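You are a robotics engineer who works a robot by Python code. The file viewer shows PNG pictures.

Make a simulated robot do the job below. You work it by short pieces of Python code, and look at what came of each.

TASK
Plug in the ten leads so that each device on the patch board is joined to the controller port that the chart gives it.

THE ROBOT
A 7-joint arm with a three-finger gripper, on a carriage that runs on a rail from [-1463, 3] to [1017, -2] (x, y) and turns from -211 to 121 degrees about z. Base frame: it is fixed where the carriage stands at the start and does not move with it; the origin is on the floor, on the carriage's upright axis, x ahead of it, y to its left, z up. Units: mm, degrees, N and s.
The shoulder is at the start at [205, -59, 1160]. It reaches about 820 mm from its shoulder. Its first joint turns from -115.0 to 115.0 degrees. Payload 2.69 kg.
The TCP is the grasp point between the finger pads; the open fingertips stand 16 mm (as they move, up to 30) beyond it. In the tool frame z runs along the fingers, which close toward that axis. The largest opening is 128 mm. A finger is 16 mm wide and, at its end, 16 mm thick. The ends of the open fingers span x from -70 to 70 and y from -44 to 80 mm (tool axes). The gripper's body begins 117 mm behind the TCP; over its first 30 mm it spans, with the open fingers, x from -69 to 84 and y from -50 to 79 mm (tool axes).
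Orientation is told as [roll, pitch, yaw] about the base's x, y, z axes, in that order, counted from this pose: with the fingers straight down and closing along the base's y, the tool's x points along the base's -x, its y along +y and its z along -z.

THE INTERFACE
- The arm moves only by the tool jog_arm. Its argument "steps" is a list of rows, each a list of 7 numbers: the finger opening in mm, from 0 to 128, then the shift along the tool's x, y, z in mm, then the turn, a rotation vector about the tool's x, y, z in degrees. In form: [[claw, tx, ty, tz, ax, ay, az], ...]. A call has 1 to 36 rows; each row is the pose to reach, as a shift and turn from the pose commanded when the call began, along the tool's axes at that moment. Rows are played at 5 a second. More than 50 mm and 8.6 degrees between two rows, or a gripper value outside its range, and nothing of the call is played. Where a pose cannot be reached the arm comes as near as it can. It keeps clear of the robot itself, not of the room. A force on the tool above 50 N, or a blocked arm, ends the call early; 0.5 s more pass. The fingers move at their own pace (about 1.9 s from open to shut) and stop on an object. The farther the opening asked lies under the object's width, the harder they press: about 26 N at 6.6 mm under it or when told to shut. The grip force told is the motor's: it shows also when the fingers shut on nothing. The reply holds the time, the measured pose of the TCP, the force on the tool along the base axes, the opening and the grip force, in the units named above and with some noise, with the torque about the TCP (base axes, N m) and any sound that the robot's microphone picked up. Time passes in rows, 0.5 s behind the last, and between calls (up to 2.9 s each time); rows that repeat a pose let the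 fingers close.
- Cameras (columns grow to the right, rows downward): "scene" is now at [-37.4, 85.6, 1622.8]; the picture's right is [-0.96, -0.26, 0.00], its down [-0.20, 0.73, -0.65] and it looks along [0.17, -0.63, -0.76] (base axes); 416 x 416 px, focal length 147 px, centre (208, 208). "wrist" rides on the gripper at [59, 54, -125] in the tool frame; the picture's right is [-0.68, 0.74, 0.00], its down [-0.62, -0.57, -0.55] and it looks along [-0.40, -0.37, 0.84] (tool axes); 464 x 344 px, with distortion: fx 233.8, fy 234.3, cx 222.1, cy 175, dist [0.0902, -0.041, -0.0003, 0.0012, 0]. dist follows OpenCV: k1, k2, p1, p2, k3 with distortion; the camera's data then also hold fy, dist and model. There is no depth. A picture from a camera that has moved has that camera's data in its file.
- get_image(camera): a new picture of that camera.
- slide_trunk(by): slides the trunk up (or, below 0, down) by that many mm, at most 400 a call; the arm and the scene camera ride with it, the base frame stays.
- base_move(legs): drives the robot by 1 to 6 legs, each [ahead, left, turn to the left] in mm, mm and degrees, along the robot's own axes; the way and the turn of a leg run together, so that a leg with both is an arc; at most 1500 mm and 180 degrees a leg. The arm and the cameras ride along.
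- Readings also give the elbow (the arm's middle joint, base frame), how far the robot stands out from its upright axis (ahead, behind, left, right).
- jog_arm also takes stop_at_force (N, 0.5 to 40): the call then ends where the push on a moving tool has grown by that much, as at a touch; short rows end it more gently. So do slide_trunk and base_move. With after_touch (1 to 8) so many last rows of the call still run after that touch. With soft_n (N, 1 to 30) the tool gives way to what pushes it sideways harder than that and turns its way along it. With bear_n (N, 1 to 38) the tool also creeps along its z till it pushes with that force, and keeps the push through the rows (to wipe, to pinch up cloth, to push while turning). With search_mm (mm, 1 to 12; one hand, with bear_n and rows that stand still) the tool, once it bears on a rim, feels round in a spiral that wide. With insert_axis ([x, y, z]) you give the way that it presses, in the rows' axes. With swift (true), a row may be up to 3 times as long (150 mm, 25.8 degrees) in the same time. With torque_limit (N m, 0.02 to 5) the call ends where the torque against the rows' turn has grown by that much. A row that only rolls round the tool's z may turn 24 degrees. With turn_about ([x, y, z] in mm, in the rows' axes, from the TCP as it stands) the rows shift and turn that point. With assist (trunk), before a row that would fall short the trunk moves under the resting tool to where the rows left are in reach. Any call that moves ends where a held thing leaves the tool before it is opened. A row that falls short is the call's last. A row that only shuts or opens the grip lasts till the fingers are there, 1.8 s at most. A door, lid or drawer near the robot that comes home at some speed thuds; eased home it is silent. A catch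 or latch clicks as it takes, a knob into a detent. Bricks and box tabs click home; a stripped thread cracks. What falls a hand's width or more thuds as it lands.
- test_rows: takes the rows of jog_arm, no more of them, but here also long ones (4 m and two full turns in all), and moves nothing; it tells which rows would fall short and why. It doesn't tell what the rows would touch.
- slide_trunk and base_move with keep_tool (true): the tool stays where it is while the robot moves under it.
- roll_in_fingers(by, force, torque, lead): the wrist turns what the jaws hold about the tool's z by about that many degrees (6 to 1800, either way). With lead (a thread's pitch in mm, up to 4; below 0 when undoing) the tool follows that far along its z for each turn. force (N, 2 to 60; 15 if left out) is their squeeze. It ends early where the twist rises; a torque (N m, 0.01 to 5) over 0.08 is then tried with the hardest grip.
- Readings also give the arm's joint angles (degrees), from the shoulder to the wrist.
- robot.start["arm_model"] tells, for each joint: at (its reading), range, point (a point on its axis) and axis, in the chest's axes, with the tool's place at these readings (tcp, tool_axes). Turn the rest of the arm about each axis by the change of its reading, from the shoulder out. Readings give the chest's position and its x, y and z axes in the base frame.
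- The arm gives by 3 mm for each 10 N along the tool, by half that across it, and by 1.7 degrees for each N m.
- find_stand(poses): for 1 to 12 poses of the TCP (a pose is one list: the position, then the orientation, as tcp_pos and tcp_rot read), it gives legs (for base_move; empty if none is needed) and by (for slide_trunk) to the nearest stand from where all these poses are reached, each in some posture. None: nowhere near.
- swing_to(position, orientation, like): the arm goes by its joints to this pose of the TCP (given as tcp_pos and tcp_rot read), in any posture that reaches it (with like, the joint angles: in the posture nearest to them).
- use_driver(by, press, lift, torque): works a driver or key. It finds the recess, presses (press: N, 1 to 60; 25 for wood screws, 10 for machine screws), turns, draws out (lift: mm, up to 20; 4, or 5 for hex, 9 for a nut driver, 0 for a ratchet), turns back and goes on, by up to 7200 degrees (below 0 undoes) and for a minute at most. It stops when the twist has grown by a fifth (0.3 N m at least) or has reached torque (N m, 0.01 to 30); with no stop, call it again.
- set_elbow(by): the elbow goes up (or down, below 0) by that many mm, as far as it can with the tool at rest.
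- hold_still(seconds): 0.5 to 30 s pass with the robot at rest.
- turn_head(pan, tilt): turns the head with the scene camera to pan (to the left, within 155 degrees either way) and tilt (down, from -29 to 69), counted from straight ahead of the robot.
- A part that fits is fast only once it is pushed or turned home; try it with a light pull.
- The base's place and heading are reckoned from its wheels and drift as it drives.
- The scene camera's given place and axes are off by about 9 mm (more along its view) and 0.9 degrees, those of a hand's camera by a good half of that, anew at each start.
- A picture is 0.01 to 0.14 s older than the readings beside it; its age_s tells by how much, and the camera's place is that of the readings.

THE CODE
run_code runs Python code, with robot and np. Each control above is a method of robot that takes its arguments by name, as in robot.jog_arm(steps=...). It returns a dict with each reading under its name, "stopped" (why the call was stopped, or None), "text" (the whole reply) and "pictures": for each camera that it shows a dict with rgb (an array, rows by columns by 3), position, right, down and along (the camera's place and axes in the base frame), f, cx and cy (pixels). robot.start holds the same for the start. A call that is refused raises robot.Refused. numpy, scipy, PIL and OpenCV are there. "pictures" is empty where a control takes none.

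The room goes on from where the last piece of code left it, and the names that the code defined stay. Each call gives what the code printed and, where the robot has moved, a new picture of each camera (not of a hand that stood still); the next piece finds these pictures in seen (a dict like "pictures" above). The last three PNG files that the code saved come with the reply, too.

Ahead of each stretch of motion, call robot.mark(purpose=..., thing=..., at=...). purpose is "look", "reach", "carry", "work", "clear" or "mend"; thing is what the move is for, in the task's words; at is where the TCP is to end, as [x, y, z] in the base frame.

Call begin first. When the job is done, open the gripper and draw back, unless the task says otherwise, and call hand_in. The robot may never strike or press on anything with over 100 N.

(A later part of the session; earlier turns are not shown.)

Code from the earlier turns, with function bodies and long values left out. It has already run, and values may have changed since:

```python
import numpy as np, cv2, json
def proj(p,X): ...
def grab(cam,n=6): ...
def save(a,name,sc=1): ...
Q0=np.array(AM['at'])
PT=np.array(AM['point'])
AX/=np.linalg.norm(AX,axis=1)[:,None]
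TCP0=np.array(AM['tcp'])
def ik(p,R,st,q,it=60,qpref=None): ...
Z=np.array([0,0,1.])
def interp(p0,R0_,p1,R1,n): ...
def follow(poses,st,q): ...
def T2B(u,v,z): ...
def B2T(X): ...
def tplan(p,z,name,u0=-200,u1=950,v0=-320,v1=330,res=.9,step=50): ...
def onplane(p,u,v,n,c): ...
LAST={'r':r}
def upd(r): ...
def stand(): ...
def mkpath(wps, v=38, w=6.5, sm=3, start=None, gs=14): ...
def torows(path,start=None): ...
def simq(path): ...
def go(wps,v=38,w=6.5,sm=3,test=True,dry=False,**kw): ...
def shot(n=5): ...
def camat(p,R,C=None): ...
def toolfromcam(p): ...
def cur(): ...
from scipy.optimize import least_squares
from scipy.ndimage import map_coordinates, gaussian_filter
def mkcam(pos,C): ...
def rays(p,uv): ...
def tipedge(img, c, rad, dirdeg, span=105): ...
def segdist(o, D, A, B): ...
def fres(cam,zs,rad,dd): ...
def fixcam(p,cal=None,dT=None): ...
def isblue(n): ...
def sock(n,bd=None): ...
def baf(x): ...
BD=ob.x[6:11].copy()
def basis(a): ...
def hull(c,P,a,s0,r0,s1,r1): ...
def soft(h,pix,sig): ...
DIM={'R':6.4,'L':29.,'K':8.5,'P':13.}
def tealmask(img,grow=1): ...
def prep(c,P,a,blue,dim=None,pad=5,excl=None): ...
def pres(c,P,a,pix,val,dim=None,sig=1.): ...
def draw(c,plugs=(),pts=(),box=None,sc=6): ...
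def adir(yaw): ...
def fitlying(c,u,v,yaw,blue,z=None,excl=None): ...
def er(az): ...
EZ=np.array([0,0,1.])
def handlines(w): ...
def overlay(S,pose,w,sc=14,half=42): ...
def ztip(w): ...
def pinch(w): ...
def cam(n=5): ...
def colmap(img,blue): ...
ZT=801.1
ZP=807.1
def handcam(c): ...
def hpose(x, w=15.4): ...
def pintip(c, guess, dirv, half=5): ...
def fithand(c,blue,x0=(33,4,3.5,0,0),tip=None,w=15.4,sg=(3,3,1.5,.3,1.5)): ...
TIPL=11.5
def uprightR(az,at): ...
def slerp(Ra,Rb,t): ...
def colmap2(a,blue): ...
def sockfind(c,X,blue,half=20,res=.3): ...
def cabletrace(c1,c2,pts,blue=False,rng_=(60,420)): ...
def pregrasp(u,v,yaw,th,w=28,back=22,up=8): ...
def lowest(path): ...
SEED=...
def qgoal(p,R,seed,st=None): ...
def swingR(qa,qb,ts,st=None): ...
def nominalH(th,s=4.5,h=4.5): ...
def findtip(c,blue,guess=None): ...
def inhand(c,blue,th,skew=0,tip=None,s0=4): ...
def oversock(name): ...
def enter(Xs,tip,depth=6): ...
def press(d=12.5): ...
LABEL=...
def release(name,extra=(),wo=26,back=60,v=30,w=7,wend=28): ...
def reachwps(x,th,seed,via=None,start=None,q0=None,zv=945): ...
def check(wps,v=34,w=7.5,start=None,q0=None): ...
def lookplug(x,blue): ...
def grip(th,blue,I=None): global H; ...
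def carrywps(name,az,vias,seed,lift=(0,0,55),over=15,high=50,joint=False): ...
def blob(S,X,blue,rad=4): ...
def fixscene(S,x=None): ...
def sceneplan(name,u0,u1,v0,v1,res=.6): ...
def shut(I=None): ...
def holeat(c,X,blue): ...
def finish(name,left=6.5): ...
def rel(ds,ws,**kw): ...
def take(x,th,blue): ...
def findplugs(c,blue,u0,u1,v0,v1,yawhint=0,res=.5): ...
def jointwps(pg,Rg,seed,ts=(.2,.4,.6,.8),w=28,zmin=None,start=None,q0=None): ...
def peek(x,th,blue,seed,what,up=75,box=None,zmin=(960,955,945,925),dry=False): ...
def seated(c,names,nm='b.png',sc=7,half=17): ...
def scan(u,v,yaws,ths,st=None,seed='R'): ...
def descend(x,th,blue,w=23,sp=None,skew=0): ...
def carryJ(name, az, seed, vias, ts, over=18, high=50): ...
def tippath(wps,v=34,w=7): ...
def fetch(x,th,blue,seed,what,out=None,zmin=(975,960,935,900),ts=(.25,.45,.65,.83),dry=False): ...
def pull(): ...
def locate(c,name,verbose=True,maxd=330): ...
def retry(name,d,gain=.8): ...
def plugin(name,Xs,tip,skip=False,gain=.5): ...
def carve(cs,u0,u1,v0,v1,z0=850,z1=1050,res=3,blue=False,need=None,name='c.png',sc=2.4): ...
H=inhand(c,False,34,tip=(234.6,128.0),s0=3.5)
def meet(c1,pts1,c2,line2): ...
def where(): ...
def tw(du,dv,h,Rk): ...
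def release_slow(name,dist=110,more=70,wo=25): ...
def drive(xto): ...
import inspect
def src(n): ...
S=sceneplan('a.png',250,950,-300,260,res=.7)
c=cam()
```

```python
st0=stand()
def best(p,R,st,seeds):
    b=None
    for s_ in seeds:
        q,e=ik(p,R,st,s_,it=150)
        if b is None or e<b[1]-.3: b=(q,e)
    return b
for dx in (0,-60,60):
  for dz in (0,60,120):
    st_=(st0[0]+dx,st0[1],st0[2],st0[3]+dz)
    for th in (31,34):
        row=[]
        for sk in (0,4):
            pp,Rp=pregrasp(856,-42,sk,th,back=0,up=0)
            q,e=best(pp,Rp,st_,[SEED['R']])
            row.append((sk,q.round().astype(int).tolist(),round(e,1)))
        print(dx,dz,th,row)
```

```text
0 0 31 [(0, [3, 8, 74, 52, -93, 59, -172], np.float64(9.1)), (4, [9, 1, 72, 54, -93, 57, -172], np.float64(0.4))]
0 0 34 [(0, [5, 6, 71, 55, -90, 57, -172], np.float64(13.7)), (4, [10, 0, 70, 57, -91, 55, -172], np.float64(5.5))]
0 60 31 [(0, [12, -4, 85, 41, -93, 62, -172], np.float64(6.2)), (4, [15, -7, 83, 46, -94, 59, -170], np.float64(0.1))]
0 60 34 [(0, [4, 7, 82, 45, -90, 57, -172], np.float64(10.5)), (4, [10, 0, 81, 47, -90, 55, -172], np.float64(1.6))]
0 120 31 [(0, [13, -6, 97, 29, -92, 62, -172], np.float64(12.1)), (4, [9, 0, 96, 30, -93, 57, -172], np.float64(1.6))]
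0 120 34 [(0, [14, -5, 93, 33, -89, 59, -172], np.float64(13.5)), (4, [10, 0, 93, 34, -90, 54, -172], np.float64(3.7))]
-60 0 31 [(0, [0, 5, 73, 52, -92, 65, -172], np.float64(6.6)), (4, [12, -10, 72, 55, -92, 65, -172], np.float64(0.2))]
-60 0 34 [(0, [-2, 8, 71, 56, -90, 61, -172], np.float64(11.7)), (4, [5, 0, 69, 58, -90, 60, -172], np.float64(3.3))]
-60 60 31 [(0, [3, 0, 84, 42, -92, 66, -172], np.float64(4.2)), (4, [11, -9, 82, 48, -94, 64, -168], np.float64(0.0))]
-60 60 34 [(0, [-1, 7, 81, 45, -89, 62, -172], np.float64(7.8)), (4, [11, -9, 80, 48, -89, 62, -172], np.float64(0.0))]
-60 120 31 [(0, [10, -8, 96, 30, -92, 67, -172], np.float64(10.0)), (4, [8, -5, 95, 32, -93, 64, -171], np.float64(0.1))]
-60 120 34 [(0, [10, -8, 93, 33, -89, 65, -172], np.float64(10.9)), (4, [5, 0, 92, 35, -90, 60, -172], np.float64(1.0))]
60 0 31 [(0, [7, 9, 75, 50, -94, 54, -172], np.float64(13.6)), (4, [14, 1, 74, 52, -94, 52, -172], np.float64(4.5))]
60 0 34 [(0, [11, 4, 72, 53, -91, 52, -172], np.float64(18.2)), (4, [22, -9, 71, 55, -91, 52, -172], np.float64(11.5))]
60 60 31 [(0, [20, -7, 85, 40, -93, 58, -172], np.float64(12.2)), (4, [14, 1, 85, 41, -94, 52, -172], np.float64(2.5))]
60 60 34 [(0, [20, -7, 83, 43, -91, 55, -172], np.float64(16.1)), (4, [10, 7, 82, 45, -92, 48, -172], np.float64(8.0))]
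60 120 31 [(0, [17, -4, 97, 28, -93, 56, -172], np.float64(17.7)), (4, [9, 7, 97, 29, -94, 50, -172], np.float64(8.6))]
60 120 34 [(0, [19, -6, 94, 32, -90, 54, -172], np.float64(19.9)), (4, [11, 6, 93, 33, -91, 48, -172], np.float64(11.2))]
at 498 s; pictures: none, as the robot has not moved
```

```python
c=cam(10)
print('lead1 right',fitlying(c,856,-42,0,True))
for x_ in [(440,-39.5,180),(440,-83,180),(440,-127.5,180)]:
    print(fitlying(c,*x_,True))
for th in (31,33):
  for sk in (5,7,9):
    for bk,up_ in ((0,0),(22,8),(32,46)):
        pp,Rp=pregrasp(856,-42,sk,th,back=bk,up=up_);q,e=ik(pp,Rp,st0,SEED['R'],it=150);print(th,sk,bk,q.round(),round(e,1))
Hn=nominalH(32)
for n in ['D6','D7','D8','D9','D10']:
    for az in (-30,-45,-60,-75):
        Ri=uprightR(az,Hn['a']);q,e=ik(sock(n)-11*Z-Ri@Hn['tip'],Ri,st0,SEED['iR'],it=150);q2,e2=ik(sock(n)+50*Z-Ri@Hn['tip'],Ri,st0,q,it=150)
        print(n,az,q.round(),round(e,1),round(e2,1))
```

```text
lead1 right (array([856.76, -41.91,  -4.95]), 0.1320698224339425)
(array([440.29, -39.24, 180.56]), 0.11693225769629718)
(array([439.67, -82.51, 180.64]), 0.12192152169150323)
(array([ 439.1 , -128.05,  183.14]), 0.1080655068831956)
31 5 0 [  16.   -9.   72.   55.  -94.   58. -171.] 0.0
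31 5 22 [  16.  -10.   67.   62.  -94.   60. -169.] 0.0
31 5 32 [   7.    1.   59.   67.  -93.   58. -172.] 1.2
31 7 0 [  17.  -10.   70.   60.  -96.   56. -168.] 0.1
31 7 22 [  17.  -12.   65.   66.  -97.   57. -166.] 0.0
31 7 32 [  17.  -12.   58.   69.  -94.   59. -171.] 0.0
31 9 0 [  19.  -11.   68.   63.  -99.   54. -164.] 0.1
31 9 22 [  18.  -13.   63.   70.  -99.   55. -163.] 0.1
31 9 32 [  18.  -13.   57.   73.  -96.   56. -168.] 0.0
33 5 0 [  10.    0.   70.   57.  -92.   55. -172.] 2.1
33 5 22 [   8.    0.   66.   62.  -91.   56. -172.] 0.3
33 5 32 [   7.    1.   58.   68.  -92.   56. -172.] 5.4
33 7 0 [  17.   -9.   69.   58.  -92.   55. -171.] 0.1
33 7 22 [  17.  -11.   64.   65.  -92.   56. -170.] 0.0
33 7 32 [   8.    1.   57.   70.  -92.   54. -172.] 2.3
33 9 0 [  19.  -10.   68.   62.  -94.   52. -168.] 0.2
33 9 22 [  18.  -12.   63.   68.  -95.   54. -167.] 0.1
33 9 32 [  17.  -11.   56.   71.  -92.   55. -172.] 0.1
D6 -30 [-37.  28.  43.  78. -32.  36. -61.] 0.0 0.2
D6 -45 [-40.  27.  49.  65. -43.  51. -45.] 0.0 0.0
D6 -60 [-36.  19.  59.  46. -52.  73. -38.] 0.0 0.2
D6 -75 [-28.   8.  74.  13. -63. 102. -43.] 12.0 21.1
D7 -30 [-28.  25.  44.  77. -25.  34. -71.] 0.0 0.2
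D7 -45 [-33.  27.  50.  65. -39.  48. -52.] 0.0 0.0
D7 -60 [-30.  20.  58.  47. -49.  68. -43.] 0.1 0.1
D7 -75 [-22.   7.  74.  13. -61.  99. -46.] 9.3 18.4
D8 -30 [-18.  22.  46.  72. -19.  36. -82.] 0.0 0.2
D8 -45 [-24.  25.  51.  61. -35.  47. -61.] 0.0 0.0
D8 -60 [-23.  18.  60.  44. -46.  67. -49.] 0.0 0.1
D8 -75 [ -4.  -8.  72.  18. -59.  94. -45.] 11.4 20.4
D9 -30 [ -9.  18.  51.  63. -15.  40. -93.] 0.2 0.0
D9 -45 [-15.  20.  55.  53. -31.  50. -70.] 0.2 0.0
D9 -60 [-12.  12.  65.  33. -44.  71. -58.] 0.1 3.5
D9 -75 [  4. -12.  74.  13. -57.  91. -49.] 18.1 26.2
D10 -30 [   1.   12.   59.   46.  -13.   51. -103.] 0.2 0.1
D10 -45 [ -3.  12.  63.  36. -29.  59. -82.] 0.0 2.3
D10 -60 [  9.  -7.  74.  13. -45.  81. -68.] 8.5 18.3
D10 -75 [ -3.   6.  74.  15. -51.  82. -54.] 29.0 37.3
at 498 s; pictures: none, as the robot has not moved
```

```python
for dx in (0,-60,-120,-180,-240):
    row=[]
    for dz in (0,40,80,120):
        st_=(st0[0]+dx,st0[1],st0[2],st0[3]+dz);ymin=None
        for yaw in np.arange(-6,8.1,1):
            pp,Rp=pregrasp(856.5,-42,yaw,31,back=0,up=0);q,e=ik(pp,Rp,st_,[10,-10,72,54,-93,60,-168],it=100)
            if e<.6: ymin=yaw;break
        row.append((dz,ymin,q.round().astype(int).tolist()))
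    print(dx,row)
save(draw(c,[(T2B(856.8,-41.9,ZP),adir(-5))],box=(20,0,90,45),sc=12),'a.png')
tplan(c,ZP,'b.png',650,950,-120,20,res=.3,step=50)
```

```text
0 [(0, np.float64(4.0), [9, 1, 72, 54, -93, 57, -172]), (40, np.float64(3.0), [12, -4, 80, 47, -93, 60, -172]), (80, np.float64(3.0), [9, 0, 88, 38, -93, 59, -172]), (120, np.float64(5.0), [11, -3, 96, 32, -94, 57, -171])]
-60 [(0, np.float64(4.0), [10, -8, 71, 56, -93, 64, -171]), (40, np.float64(2.0), [3, 0, 80, 47, -92, 65, -172]), (80, np.float64(2.0), [3, 0, 88, 39, -92, 65, -172]), (120, np.float64(4.0), [7, -4, 95, 32, -93, 63, -171])]
-120 [(0, np.float64(4.0), [4, -7, 72, 55, -92, 69, -172]), (40, np.float64(3.0), [5, -8, 80, 47, -92, 70, -172]), (80, np.float64(3.0), [3, -6, 87, 40, -92, 70, -172]), (120, np.float64(4.0), [-1, 0, 96, 31, -92, 67, -172])]
-180 [(0, np.float64(6.0), [2, -11, 72, 55, -91, 73, -172]), (40, np.float64(5.0), [1, -10, 79, 48, -91, 73, -171]), (80, np.float64(5.0), [0, -8, 87, 41, -91, 73, -171]), (120, np.float64(6.0), [-2, -5, 95, 32, -91, 71, -172])]
-240 [(0, None, [-12, 0, 72, 55, -91, 73, -172]), (40, np.float64(7.0), [-12, 0, 80, 47, -91, 74, -172]), (80, np.float64(8.0), [-5, -9, 87, 41, -91, 75, -171]), (120, None, [-11, 0, 96, 31, -91, 73, -172])]
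at 498 s; pictures: a.png, b.png
```

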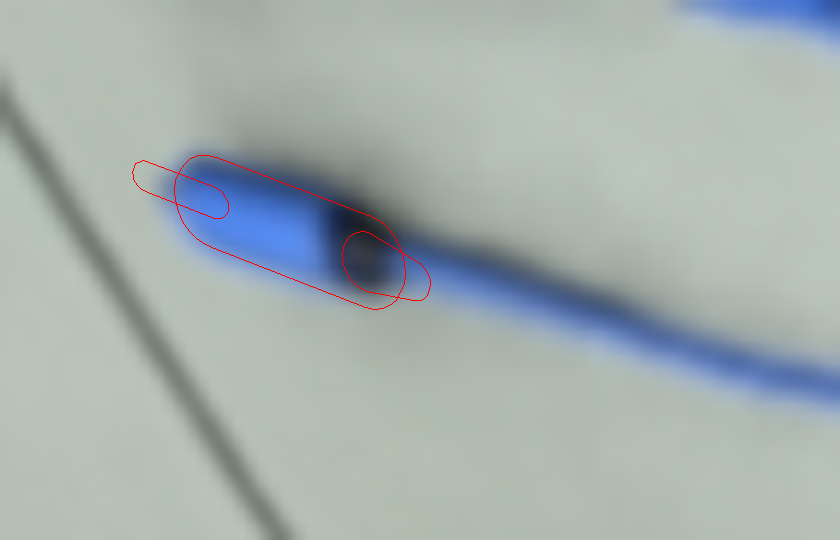

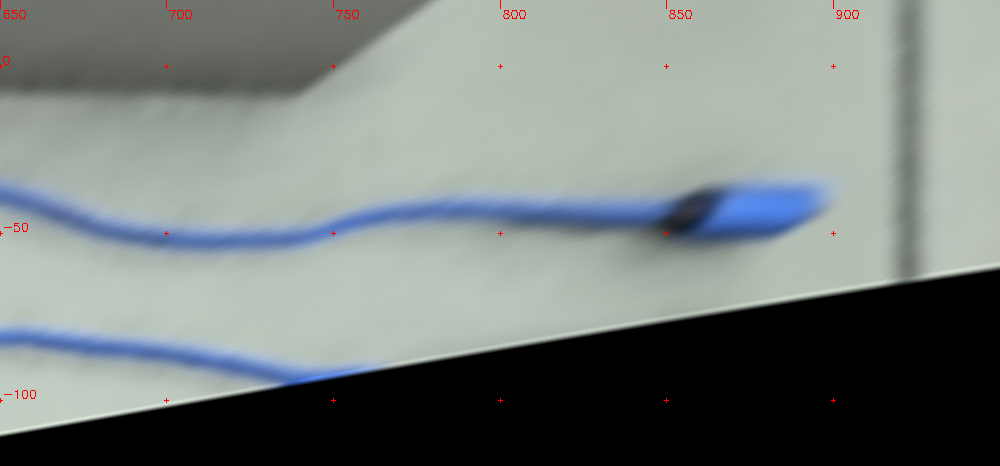

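```python
def handpts(p,R,g):
    # rough skin points of the hand
    P=[]
    for az in (90,-30,210):
        for rr,zz in ((g/2+8,ztip(g)),(g/2+22,-35),(46,-75),(52,-117)):
            P.append(p+R@(er(az)*rr+EZ*zz))
    for zz in (-125,-160,-200,-240,-280):
        for az in range(0,360,30): P.append(p+R@(er(az)*55+EZ*zz))
    for d in ([20,0,0],[0,20,0],[0,0,15],[0,0,-25]): P.append(p+R@(np.array([64,58,-125.])+d))
    return np.array([B2T(x) for x in P])
def clear(path):
    out=[]
    for p,R,g in path:
        P=handpts(p,R,g);onb=(P[:,0]>0)&(P[:,0]<750)&(P[:,1]>-8)&(P[:,1]<215)
        out.append((int(P[:,2].min()-ZT),int(P[onb,2].min()-BD[2]) if onb.any() else None,int(P[:,1].max())))
    return out
def fetchwps(x,th,seed,skew=0,out=None,zmin=(975,960,935,900),ts=(.25,.45,.65,.83),up=38):
    x=np.array(x,float);pp,Rp=pregrasp(x[0],x[1],x[2]+skew,th);p,R=cur();pre=[];q0=None;start=None
    if out is not None:
        start=(p+out,R);q0,e=ik(*start,stand(),LAST['r']['joint angles']);pre=[(p+out,R,28)]
    return pre+jointwps(pp+up*Z-10*Rp[:,2],Rp,seed,ts=ts,zmin=zmin,start=start,q0=q0)+[(pp,Rp,28)]
SEED['R']=[15,-10,65,65,-95,58,-166]
x1=[856.5,-42,-1]
wps=fetchwps(x1,31.5,'R',skew=8,up=25)
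print(check(wps));path=mkpath(wps,34,7.5);print(lowest(path)[::2]);print(clear(path)[::2]);print(simq(path)[0][::3].round())
pp,Rp=pregrasp(856.5,-42,7,31.5,back=0,up=0);print(clear([(pp,Rp,28)]))
p,R=cur()
print(robot.test_rows(steps=torows(path+[(pp,Rp,23)]))['text'])
```

```text
25 rows; every row is in reach | end [ -11.   25.   67.   60.  -95.   49. -170.] err 0.1 step [3. 2. 4. 3. 4. 1. 7.]
True
[[417, -141, 987], [448, -131, 980], [491, -116, 971], [535, -101, 963], [560, -58, 956], [602, -51, 947], [645, -49, 935], [687, -48, 924], [728, -50, 909], [769, -53, 893], [808, -60, 873], [839, -63, 843], [840, -25, 829]]
[(186, None, -107), (178, None, -96), (169, None, -80), (162, None, -66), (154, None, -51), (145, None, -35), (134, None, -21), (123, None, -12), (107, 146, -5), (91, 115, 1), (71, 104, 19), (42, 82, 27), (27, 67, 28)]
[[ -60.   62.    6.  108.  -34.   42.  -63.]
 [ -53.   57.   13.  102.  -39.   45.  -78.]
 [ -46.   50.   21.   94.  -47.   47.  -95.]
 [ -37.   43.   29.   86.  -54.   51. -114.]
 [ -29.   37.   37.   79.  -61.   53. -132.]
 [ -22.   32.   44.   73.  -70.   53. -148.]
 [ -17.   28.   52.   68.  -79.   52. -161.]
 [ -12.   26.   61.   64.  -91.   50. -171.]
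 [ -11.   25.   67.   60.  -95.   49. -170.]]
[(8, 47, 30)]
every row is in reach
at 498 s; pictures: scene, wrist
```

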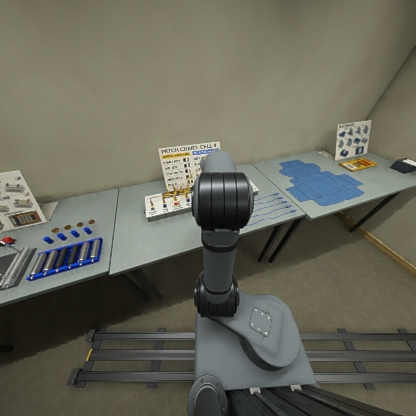

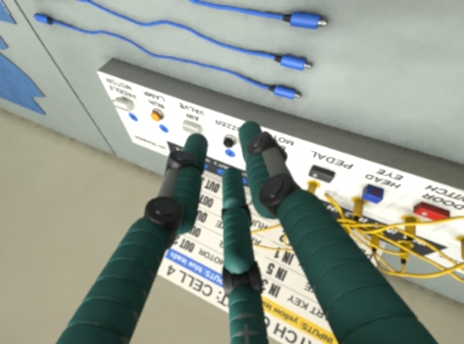

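```python
robot.mark(purpose='reach',thing='blue lead, right plug',at=list(pregrasp(856.5,-42,7,31.5,back=0,up=0)[0]))
r=go(wps,v=34,w=7.5)
x2,e=lookplug(x1,True);LAST['x']=x2
```

```text
go 25 rows; stopped None err 2.0 mm 0.3 deg F [-0.2, -0.5, -0.2] w 27.5 0.1 q [-10.1, 24.7, 67.1, 60.4, -94.9, 49.1, -170.0] chest 1031.2
plug [853.   -43.14  -0.31] 0.06 pinch [843.39 -44.85 828.23]
at 503 s; pictures: scene, wrist, a.png
```

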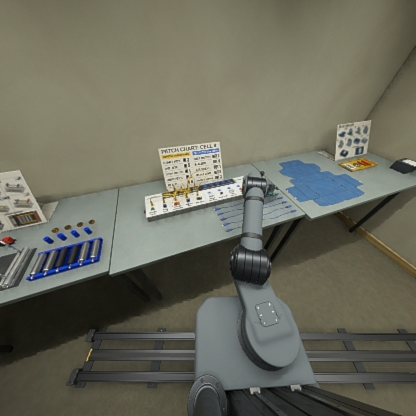

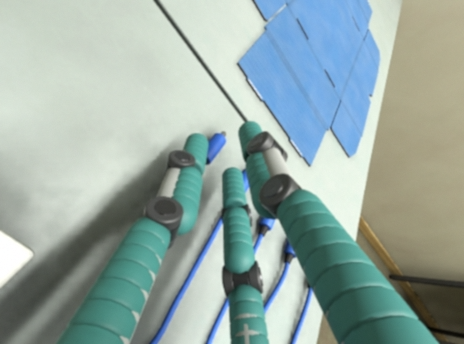

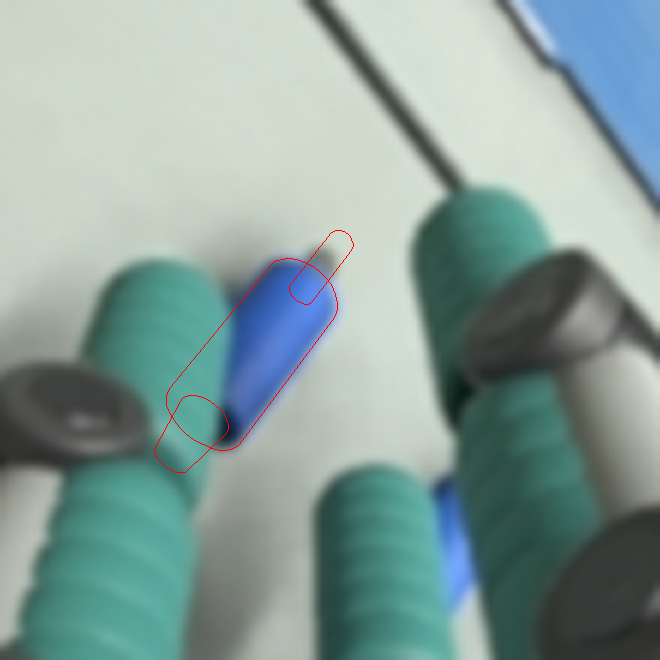

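```python
def take(x,th,blue,skew=0):
    global H
    I=descend(x,th,blue,skew=skew);LAST['I']=I
    if not I['ok']: return False
    r=shut(I);c=cam();H=inhand(c,blue,th,skew=-skew*.5)
    save(draw(handcam(c),[],[H['tip']],box=(205,112,255,172),sc=8),'a.png')
    return 13<r['width']<18.5 and r['grip_force']>12
print(take(x2,31.5,True,skew=6))
```

```text
touch: stopped in row 9: F [1.0, -0.8, 1.5] {'s': 3.45, 'lat': -0.01, 'dyaw': -7.92, 'z': 810.1, 'e': 0.09} [-7.1, 21.6, 72.0, 54.6, -94.0, 50.4, -171.5]
 rel 3 None F [-0.2, -0.6, 1.5] w 15.4 22.7 
in hand [237.5  129.25] 0.86 -43 [33.31  2.38  2.86 -0.25 -4.63] [-3.24 10.07 54.01]
True
at 512 s; pictures: scene, wrist, b.png, a.png
```

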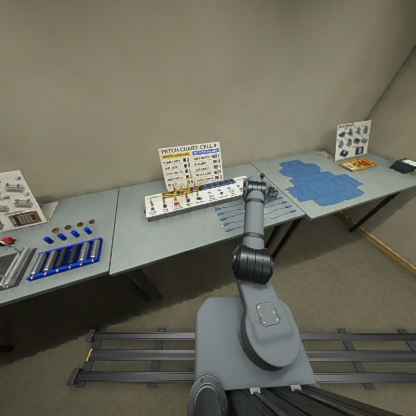

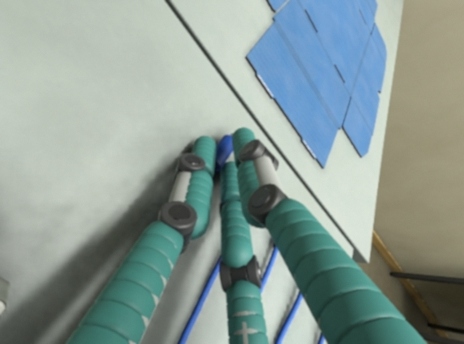

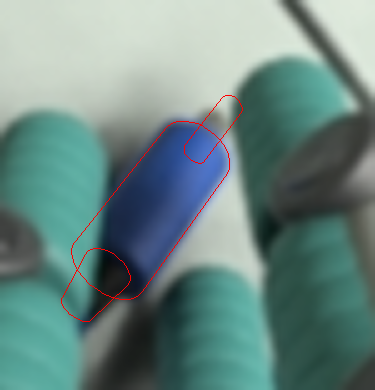

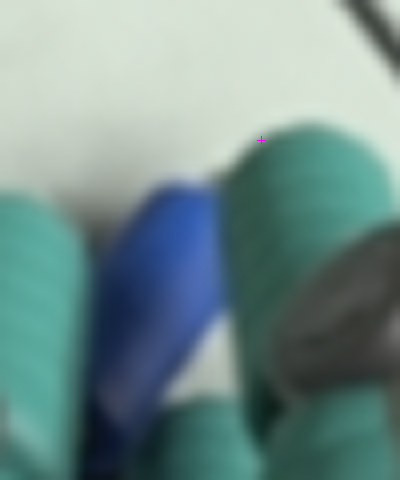

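```python
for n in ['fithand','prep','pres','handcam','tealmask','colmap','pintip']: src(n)
print(DIM,TIPL)
c=cam(10);t,R=c['tool']
xl,e=fitlying(c,853,-43,-1,True,z=(t+R@pinch(15.4))[2]-3.2);print(xl,e,B2T(t+R@pinch(15.4)))
hc=handcam(c)
for sk in (0,-3,-6,-8):
    P,a=hpose([31.5,4,4.8,0,sk]);print(sk,proj(hc,P+a*(28+TIPL)),proj(hc,P+a*28))
save(draw(c,[(T2B(xl[0],xl[1],(t+R@pinch(15.4))[2]-3.2),adir(xl[2]))],box=(205,112,255,172),sc=10),'a.png')
```

```text
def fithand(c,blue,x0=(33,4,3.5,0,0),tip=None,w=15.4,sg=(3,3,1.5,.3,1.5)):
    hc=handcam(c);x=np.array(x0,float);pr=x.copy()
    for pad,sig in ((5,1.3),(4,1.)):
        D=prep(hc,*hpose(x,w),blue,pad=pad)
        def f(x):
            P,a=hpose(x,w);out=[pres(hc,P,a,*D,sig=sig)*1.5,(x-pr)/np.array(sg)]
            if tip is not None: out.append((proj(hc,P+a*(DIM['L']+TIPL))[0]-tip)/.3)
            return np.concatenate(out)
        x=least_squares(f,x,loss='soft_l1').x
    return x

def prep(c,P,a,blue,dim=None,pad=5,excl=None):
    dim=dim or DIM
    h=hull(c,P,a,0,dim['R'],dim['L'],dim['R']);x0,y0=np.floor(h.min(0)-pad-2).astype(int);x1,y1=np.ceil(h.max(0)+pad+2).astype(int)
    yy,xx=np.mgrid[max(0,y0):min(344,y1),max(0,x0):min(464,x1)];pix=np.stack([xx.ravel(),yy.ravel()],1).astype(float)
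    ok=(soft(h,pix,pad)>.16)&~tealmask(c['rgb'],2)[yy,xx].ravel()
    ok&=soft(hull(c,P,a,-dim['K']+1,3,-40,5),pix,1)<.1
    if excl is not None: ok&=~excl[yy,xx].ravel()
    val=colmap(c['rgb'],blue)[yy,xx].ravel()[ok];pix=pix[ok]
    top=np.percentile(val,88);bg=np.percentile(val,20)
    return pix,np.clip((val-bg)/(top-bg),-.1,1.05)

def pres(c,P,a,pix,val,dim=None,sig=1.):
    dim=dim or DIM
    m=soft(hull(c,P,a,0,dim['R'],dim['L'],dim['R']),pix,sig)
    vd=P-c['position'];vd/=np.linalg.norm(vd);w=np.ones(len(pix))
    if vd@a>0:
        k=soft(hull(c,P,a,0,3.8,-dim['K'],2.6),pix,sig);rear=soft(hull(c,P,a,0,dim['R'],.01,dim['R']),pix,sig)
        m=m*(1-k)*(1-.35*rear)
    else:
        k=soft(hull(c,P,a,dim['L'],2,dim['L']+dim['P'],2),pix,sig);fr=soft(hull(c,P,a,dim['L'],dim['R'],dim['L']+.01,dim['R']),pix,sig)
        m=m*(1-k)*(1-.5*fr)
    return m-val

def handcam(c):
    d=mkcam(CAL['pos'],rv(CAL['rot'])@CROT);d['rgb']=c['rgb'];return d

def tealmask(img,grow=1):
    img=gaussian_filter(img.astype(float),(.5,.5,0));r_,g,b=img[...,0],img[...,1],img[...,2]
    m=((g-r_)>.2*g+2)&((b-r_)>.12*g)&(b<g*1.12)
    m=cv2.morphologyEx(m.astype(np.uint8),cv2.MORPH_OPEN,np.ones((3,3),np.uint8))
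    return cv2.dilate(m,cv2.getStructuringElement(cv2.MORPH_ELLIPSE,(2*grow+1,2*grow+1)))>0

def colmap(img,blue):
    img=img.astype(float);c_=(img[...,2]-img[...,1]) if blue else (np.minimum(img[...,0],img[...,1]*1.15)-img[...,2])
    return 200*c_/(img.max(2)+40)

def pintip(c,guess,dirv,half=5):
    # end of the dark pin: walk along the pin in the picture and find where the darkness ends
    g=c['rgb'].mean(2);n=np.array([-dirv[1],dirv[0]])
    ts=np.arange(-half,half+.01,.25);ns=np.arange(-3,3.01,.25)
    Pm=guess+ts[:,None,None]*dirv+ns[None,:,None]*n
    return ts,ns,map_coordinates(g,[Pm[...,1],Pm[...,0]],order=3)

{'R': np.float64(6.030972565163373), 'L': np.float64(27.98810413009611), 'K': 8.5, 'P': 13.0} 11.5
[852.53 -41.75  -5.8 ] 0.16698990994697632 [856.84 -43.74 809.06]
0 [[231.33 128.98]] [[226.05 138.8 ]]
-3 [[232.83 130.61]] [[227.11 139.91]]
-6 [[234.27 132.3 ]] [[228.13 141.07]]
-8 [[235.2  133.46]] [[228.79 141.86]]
at 515 s; pictures: a.png
```

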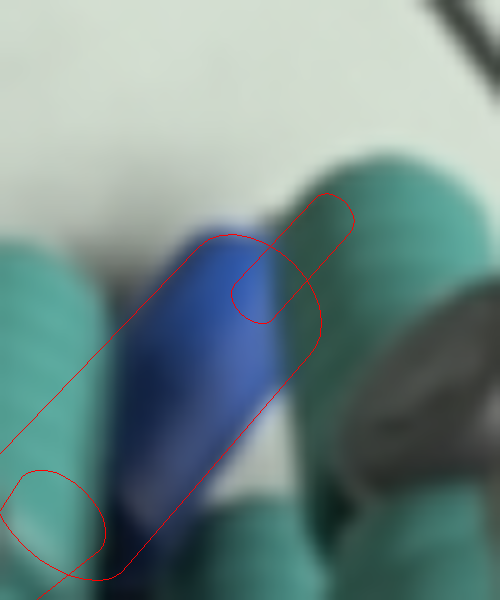

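```python
c=cam(15);hc=handcam(c)
vis=[]
for x0,sg in [((31.5,3.5,4.8,0,-6),(1,1,1,.3,3)),((31.5,3.5,3.5,0,-6),(2,2,1.5,.5,5))]:
    x=fithand(c,True,x0=x0,sg=sg);P,a=hpose(x,15.4);print(x,P+a*(28+TIPL),proj(hc,P+a*(28+TIPL)))
    vis.append(draw(hc,[(P,a)],box=(210,120,245,170),sc=12))
col=colmap(c['rgb'],True)[120:170,210:245];vis.append(cv2.resize(np.repeat(np.clip(col*2+40,0,255).astype(np.uint8)[...,None],3,2),None,fx=12,fy=12,interpolation=cv2.INTER_CUBIC))
save(np.hstack(vis),'a.png')
```

```text
[31.37  2.66  5.29  0.14 -9.08] [-5.68  6.58 55.34] [[235.85 133.3 ]]
[ 22.63  -1.92   4.7    0.38 -11.69] [-8.01  3.42 60.77] [[234.53 135.  ]]
at 519 s; pictures: a.png
```

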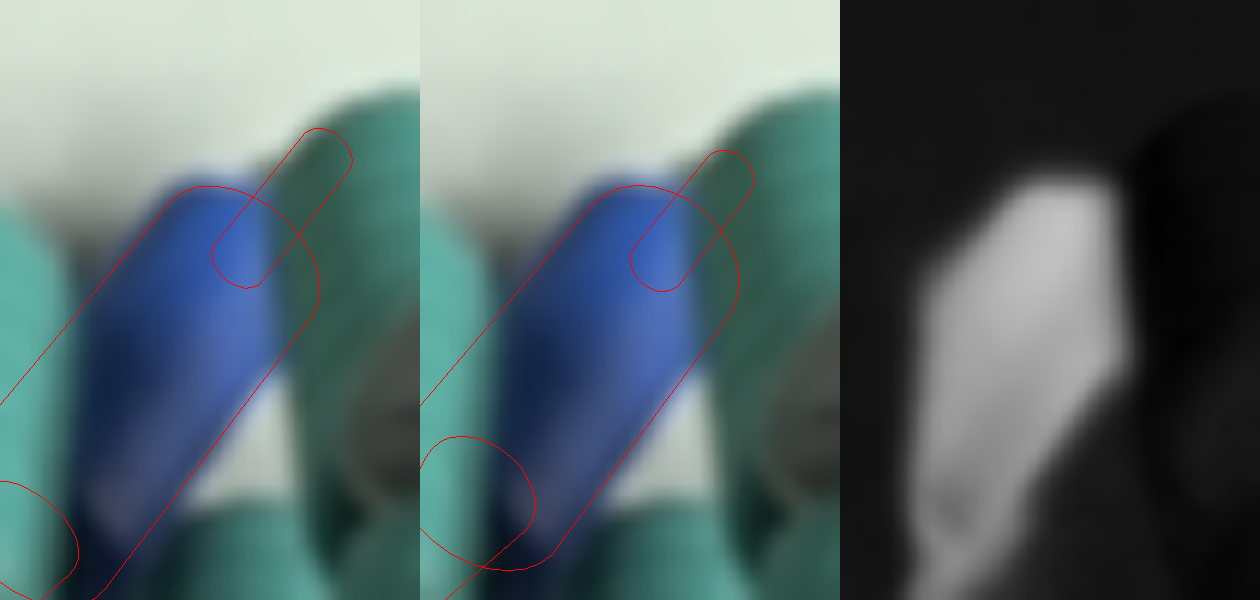

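```python
def sdist(h,pts):
    hh=h.astype(np.float32).reshape(-1,1,2)
    return np.array([-cv2.pointPolygonTest(hh,(float(p_[0]),float(p_[1])),True) for p_ in pts])
def edgefit(c,x0,sg=(1,1,1,.3,3),w=None,show=True):
    w=w or LAST['r']['width'];hc=handcam(c);img=c['rgb'].astype(float)
    colr=img[...,2]-.5*(img[...,0]+img[...,1]);lum=img.mean(2);tm=tealmask(img,1)
    x=np.array(x0,float);pr=x.copy();dl=0
    for it in range(3):
        P,a=hpose(x,w);h=hull(hc,P,a,0,DIM['R'],DIM['L'],DIM['R']);cen=h.mean(0);E=[]
        hs=np.r_[h,h[:1]];sl=np.r_[0,np.cumsum(np.linalg.norm(np.diff(hs,axis=0),axis=1))]
        pt=lambda s_:np.array([np.interp(s_%sl[-1],sl,hs[:,0]),np.interp(s_%sl[-1],sl,hs[:,1])])
        for s_ in np.arange(0,sl[-1],.8):
            p_=pt(s_);tg=pt(s_+.7)-pt(s_-.7);n=np.array([tg[1],-tg[0]])/np.linalg.norm(tg);n*=np.sign(n@(p_-cen))
            if p_[1]>160: continue
            ts=np.arange(-3,3.01,.1);Q=p_+ts[:,None]*n;qi=Q.round().astype(int)
            if tm[qi[:,1],qi[:,0]].any(): continue
            v_=map_coordinates(colmap(img,True),[Q[:,1],Q[:,0]],order=1);v2=map_coordinates(colr,[Q[:,1],Q[:,0]],order=1)
            lo,hi=v2[-8:].mean(),v2[:15].max()
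            if hi-lo<20: continue
            k=np.nonzero(v2>(lo+hi)/2)[0][-1];E.append(Q[k]+.05*n)
        E=np.array(E)
        def f(y):
            P,a=hpose(y[:5],w);return np.r_[(sdist(hull(hc,P,a,0,DIM['R'],DIM['L'],DIM['R']),E)-y[5])/.5,(y[:5]-pr)/np.array(sg),y[5]/.4]
        o_=least_squares(f,np.r_[x,dl],diff_step=None,x_scale=1,loss='soft_l1',jac=lambda y:np.stack([(f(y+.05*e_)-f(y-.05*e_))/.1 for e_ in np.eye(6)],1));x=o_.x[:5];dl=o_.x[5]
    P,a=hpose(x,w);tip=P+a*(28+TIPL);px=proj(hc,tip)[0];print('edgefit',len(E),x,round(dl,2),'rms',round(np.std(o_.fun[:-6])*.5,2),tip,px)
    v=draw(hc,[(P,a)],box=(210,120,245,170),sc=12)
    for e_ in E: cv2.circle(v,tuple(np.round((e_-[210,120]+.5)*12-.5).astype(int).tolist()),2,(255,255,0),-1)
    LAST['ef']=v
    return {'tip':tip,'a':a,'px':px,'x':x}
H=edgefit(c,(31.5,3.45,4.8,0,-7));save(LAST['ef'],'a.png')
```

```text
edgefit 30 [31.67  3.06  4.46  0.01 -8.75] 0.04 rms 0.09 [-5.54  7.26 54.52] [236.42 133.05]
at 519 s; pictures: a.png
```

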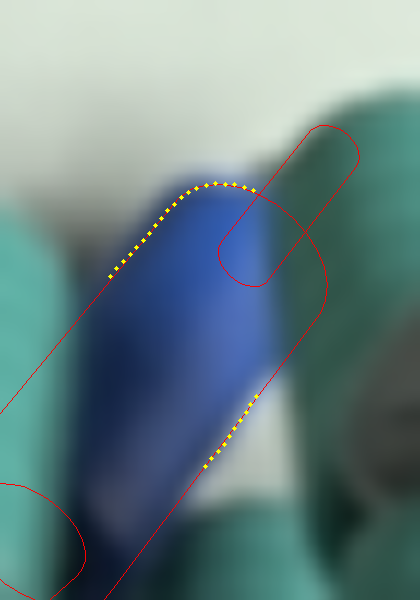

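```python
S=fixscene(grab('scene',10))
def scrop(S,name='a.png',box=(135,150,305,250),sc=7,pts=()):
    img=np.clip(S['rgb'],0,255).astype(np.uint8);x0,y0,x1,y1=box
    a_=cv2.resize(img[y0:y1,x0:x1],None,fx=sc,fy=sc,interpolation=cv2.INTER_CUBIC)
    for X in pts: cv2.drawMarker(a_,tuple(int(t) for t in np.round((proj(S,X)[0]-[x0,y0]+.5)*sc-.5)),(255,0,255),0,7)
    save(a_,name)
scrop(S)
SEED['iD']=[-40,27,49,65,-43,51,-45]
wps=carryJ('D6',-45,'iD',[(885,-50,850),(800,-55,900),(680,-50,920),(560,-30,925),(460,20,920)],[.03,.2,.42,.64,.86])
print(check(wps,34,7.5));path=mkpath(wps,34,7.5);print(tippath(wps));print(clear(path)[::2]);print(simq(path)[0][::3].round())
```

```text
26 rows; every row is in reach | end [-37.  19.  63.  30. -56.  88. -62.] err 0.1 step [ 6.  8.  6. 11.  3.  6.  7.]
True
[[893, -46, 806], [880, -50, 847], [842, -53, 876], [798, -55, 899], [751, -54, 908], [704, -51, 916], [656, -47, 921], [607, -39, 923], [560, -29, 924], [516, -9, 922], [474, 13, 920], [439, 53, 909], [417, 87, 882], [416, 88, 866]]
[(11, 46, 29), (50, 89, 20), (81, 188, 1), (104, None, -8), (116, None, -8), (127, 174, -5), (135, 175, -2), (141, 176, 2), (145, 148, 11), (146, 100, 27), (142, 95, 48), (125, 79, 89), (93, 46, 102)]
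[[  -8.   23.   72.   56.  -95.   50. -170.]
 [ -14.   28.   61.   65.  -94.   51. -160.]
 [ -25.   35.   53.   72.  -92.   55. -141.]
 [ -34.   39.   48.   76.  -87.   59. -122.]
 [ -41.   40.   44.   76.  -81.   64. -106.]
 [ -47.   40.   42.   73.  -74.   68.  -90.]
 [ -48.   36.   45.   63.  -66.   75.  -79.]
 [ -43.   27.   52.   44.  -60.   85.  -69.]
 [ -37.   19.   63.   30.  -57.   88.  -62.]]
at 523 s; pictures: scene, wrist, a.png
```

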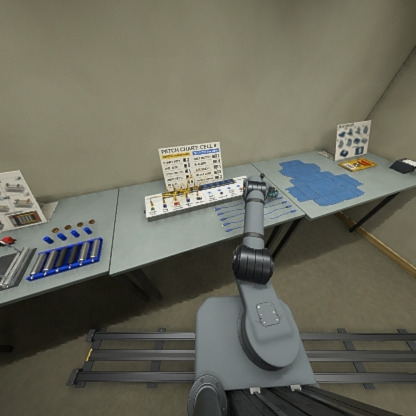

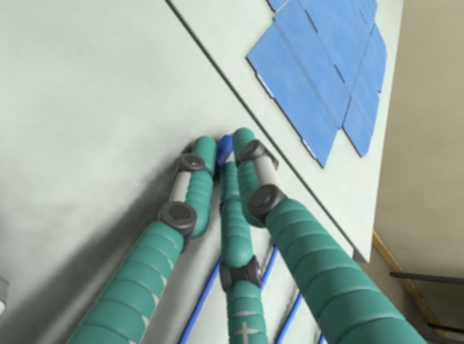

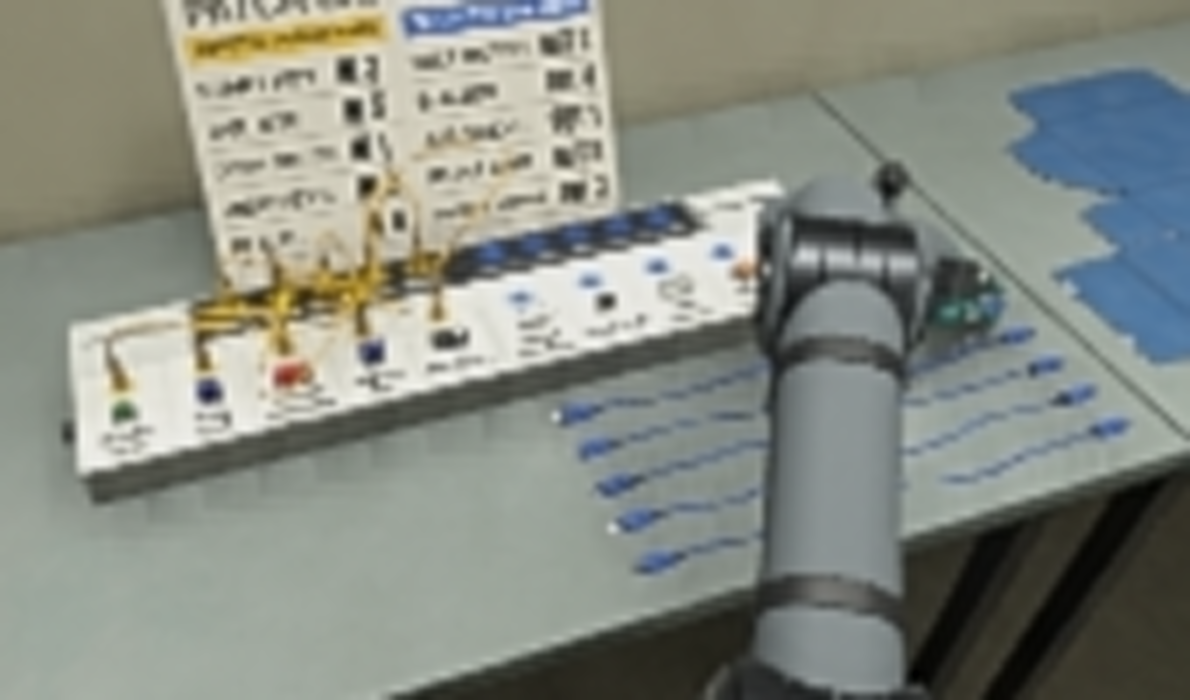

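```python
wps=carryJ('D6',-35,'iD',[(885,-50,850),(800,-55,900),(680,-50,920),(560,-30,925),(460,20,920)],[.03,.2,.42,.64,.86])
if check(wps,34,7.5):
    r=go(wps,v=34,w=7.5)
    c=cam(10);H=edgefit(c,H['x'],sg=(1.5,1,1,.3,3));save(LAST['ef'],'a.png')
    c,Xs,tip=oversock('D6')
```

```text
25 rows; every row is in reach | end [-44.  30.  54.  49. -49.  69. -63.] err 0.1 step [4. 4. 5. 8. 3. 3. 7.]
go 25 rows; stopped None err 5.5 mm 0.2 deg F [0.1, -0.2, -0.6] w 15.4 22.0 q [-41.0, 26.3, 55.2, 46.5, -49.1, 71.1, -63.3] chest 1030.0
edgefit 31 [31.17  3.33  5.3   0.13 -7.11] 0.11 rms 0.15 [-4.35  6.19 54.98] [234.45 132.67]
sockets ['D6', 'D7', 'D8', 'OUT3', 'OUT4'] shift [-1.4 -0.5  0.3]
hole [414.96  87.99 848.07] True tip [417.74  93.93 866.38] axis [-0.03  0.01 -1.  ]
at 534 s; pictures: scene, wrist, a.png, b.png
```

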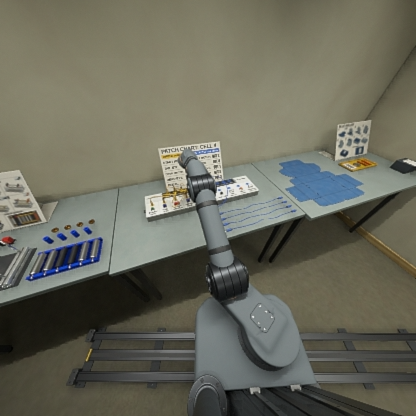

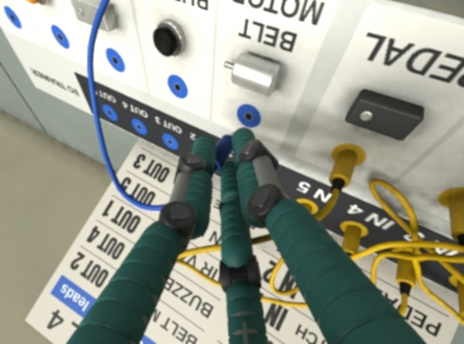

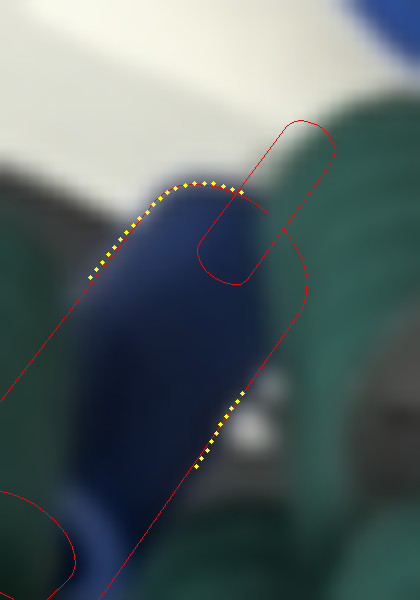

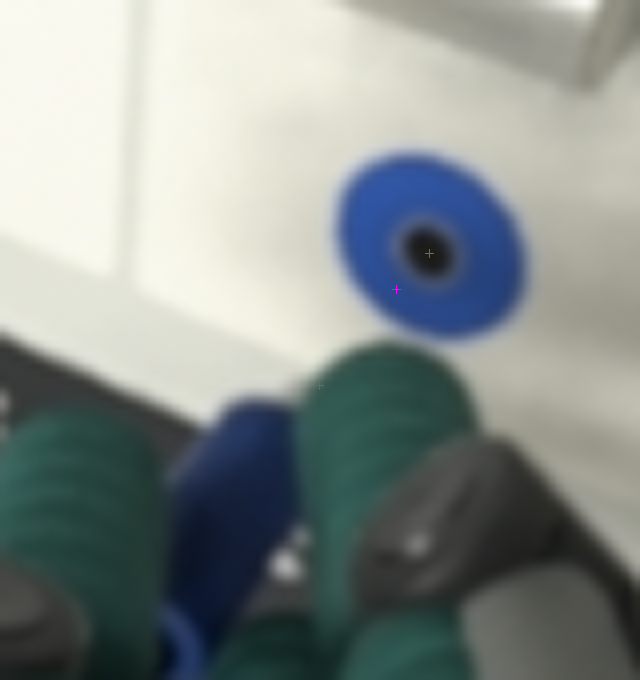

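```python
c=cam(10);t,R=c['tool'];Xs,sh,ok=locate(c,'D6');tip=t+R@H['tip'];print(B2T(Xs),B2T(tip),t-wps[-1][0],np.array(LAST['r']['tcp_pos'])-wps[-1][0])
print(LAST['r']['text'])
```

```text
sockets ['D6', 'D7', 'D8', 'OUT3', 'OUT4'] shift [-1.4 -0.5  0.3]
[414.96  87.99 848.07] [417.73  93.93 866.38] [ 2.19 -5.06  0.27] [ 0.23 -6.09 -0.15]
time: 530.8
tcp_pos: [347.3, -768.3, 916.1]
tcp_rot: [-31.4, 9.0, -21.0]
force: [0.1, -0.2, -0.6]
wrist_torque: [0.01, -0.02, -0.02]
width: 15.4
grip_force: 22.0
joint angles: [-41.0, 26.3, 55.2, 46.5, -49.1, 71.1, -63.3]
elbow: [361.5, -419.3, 1165.2]
joints allow a turn about the tool's z of: [260.0, -120.0]
trunk travel left (down, up): [-648.0, 342.0]
robot x, y, heading: [180.3, 2.2, -87.3]
stands out: [807.0, 218.0, 1052.0, 1856.0]
chest position: [179.1, -0.4, 1030.0]
chest axes: [[0.0436, -0.999, 0.0], [0.999, 0.0436, 0.0001], [-0.0001, 0.0, 1.0]]
head pan, tilt: [-2.0, 45.1]
stops so far: 1, the hardest at 52 N
at 537 s; pictures: none, as the robot has not moved
```

```python
def approach(name,Xs,tip,h1):
    robot.mark(purpose='work',thing='plug into '+LABEL[name],at=list(cur()[0]+Xs-tip-11*Z))
    dl=(Xs-tip)*[1,1,0];h=tip[2]-Xs[2]-h1;n=max(4,int(np.ceil(h/4)))
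    r=rel([dl*min(1,k/max(1,n-1))-Z*h*k/n for k in range(1,n+1)],6,stop_at_force=7)
    c=cam(6);t,R=c['tool'];X2,sh,ok=locate(c,name);tp=t+R@H['tip'];print('off',(B2T(X2)-B2T(tp)).round(1),ok,'vs first',(B2T(Xs)-B2T(tp)).round(1))
    save(draw(c,[],[X2,tp,tp*[1,1,0]+X2[2]*Z],box=(205,95,275,160),sc=9),'b.png');return c,X2,tp,ok
def insert(name,X2,tp,gain=.6):
    d=X2-tp;h=-d[2];dl=d*[1,1,0]*gain;n=max(2,int(np.ceil((h-1.5)/3.5)))
    zs=list(np.linspace(0,h-1.5,n+1)[1:])+list(np.arange(h+.25,h+5.6,1.75))
    r=rel([dl*min(1,k/2)-Z*z for k,z in enumerate(zs,1)],6,stop_at_force=7)
    c=cam(3);t,R=c['tool'];tq=t+R@H['tip'];dep=tp[2]-tq[2]-h;LAST['c']=c
    print('depth',round(dep,1),'moved',(B2T(tq)-B2T(tp)).round(1))
    if dep<1.8 or r['stopped'] and dep<4:
        print('NOT IN');save(draw(c,[],[tq,X2],box=(205,107,262,162),sc=8),'b.png');return False
    return finish(name,max(0,11.5-dep))
c,X2,tp,ok=approach('D6',Xs,tip,11)
```

```text
rel 4 None F [-0.1, 0.0, -0.1] w 15.4 22.6 
sockets ['D6', 'D7', 'D8', 'OUT3', 'OUT4'] shift [-0.5 -0.1  0.7]
off [ -0.5   0.7 -10.5] True vs first [ -1.4   0.3 -11. ]
at 541 s; pictures: scene, wrist, b.png
```

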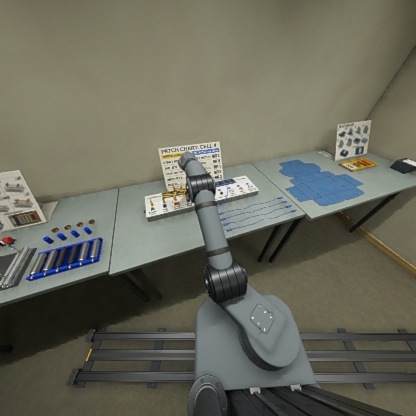

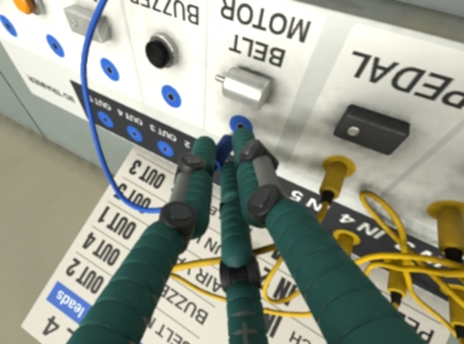

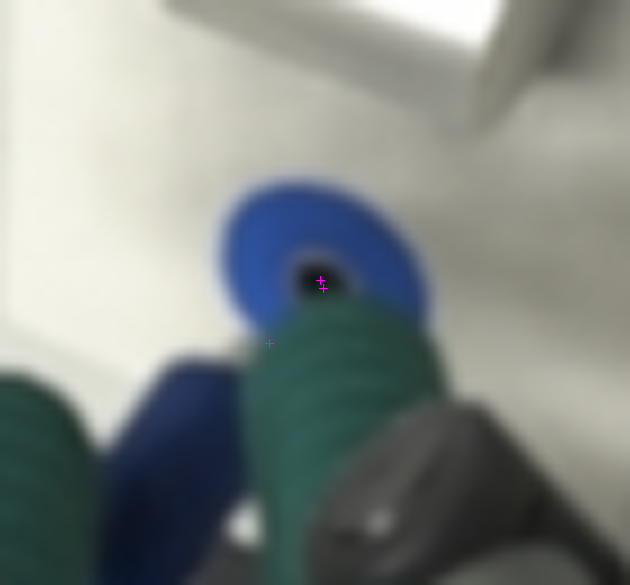

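```python
print(insert('D6',X2,tp,gain=.6))
```

```text
rel 7 None F [-0.7, 0.8, 0.8] w 15.4 21.8 
depth 5.1 moved [ -1.1   0.4 -15.6]
 rel 6 None F [0.7, 0.5, 12.3] w 15.1 21.6 
NO SNAP
False
at 547 s; pictures: scene, wrist
```

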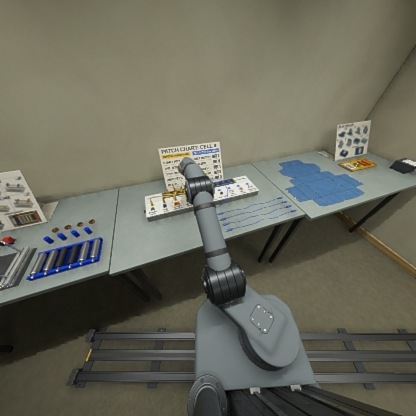

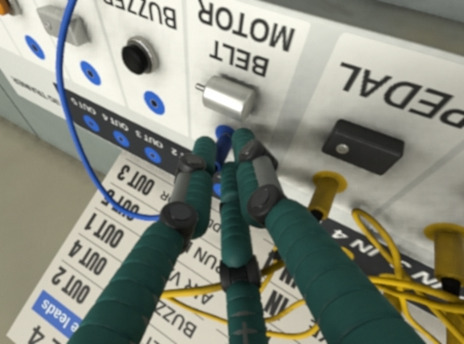

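```python
c=cam(10);where();t,R=c['tool'];print(B2T(X2),LAST['r']['force'],LAST['r'].get('mean force'))
X3,sh,ok=locate(c,'D6');print(B2T(X3))
save(np.hstack([draw(c,[],[],box=(200,110,260,175),sc=9),draw(c,[(X3+28*Z,-Z)],[X3],box=(200,110,260,175),sc=9)]),'a.png')
```

```text
tip [412.95  89.47 837.92] third [396.7   69.12 861.42] T [-280.  110.  -20.] plug [-245.  115.    9.] finger [54. 16. -4.]
[415.89  88.41 848.52] [0.7, 0.5, 12.3] None
sockets ['D7', 'D8', 'OUT3', 'D9'] shift [-0.9 -0.7 -0.3]
[415.48  87.79 847.46]
at 550 s; pictures: a.png
```

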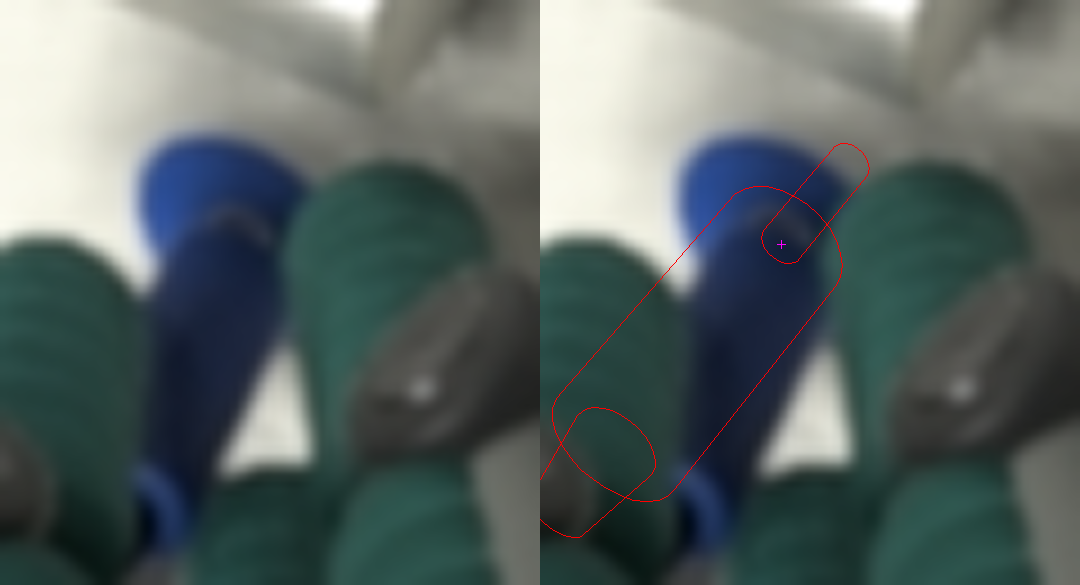

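```python
r=rel([-Z*z for z in (1.5,3,4.5,5.5,5.5)],6,stop_at_force=12)
c=cam(6);where();X3,sh,ok=locate(c,'D6')
save(np.hstack([draw(c,[],[],box=(200,110,260,175),sc=9),draw(c,[(X3+28*Z,-Z)],[X3],box=(200,110,260,175),sc=9)]),'a.png')
```

```text
rel 5 None F [1.1, 1.4, 16.1] w 14.9 20.8 
tip [413.07  90.54 836.06] third [396.69  70.14 859.42] T [-260.   90.   50.] plug [-293.  145.    7.] finger [94. 15. -8.]
sockets ['D7', 'D8', 'OUT3', 'D9'] shift [-1.5 -0.8  0.4]
at 554 s; pictures: scene, wrist, a.png
```

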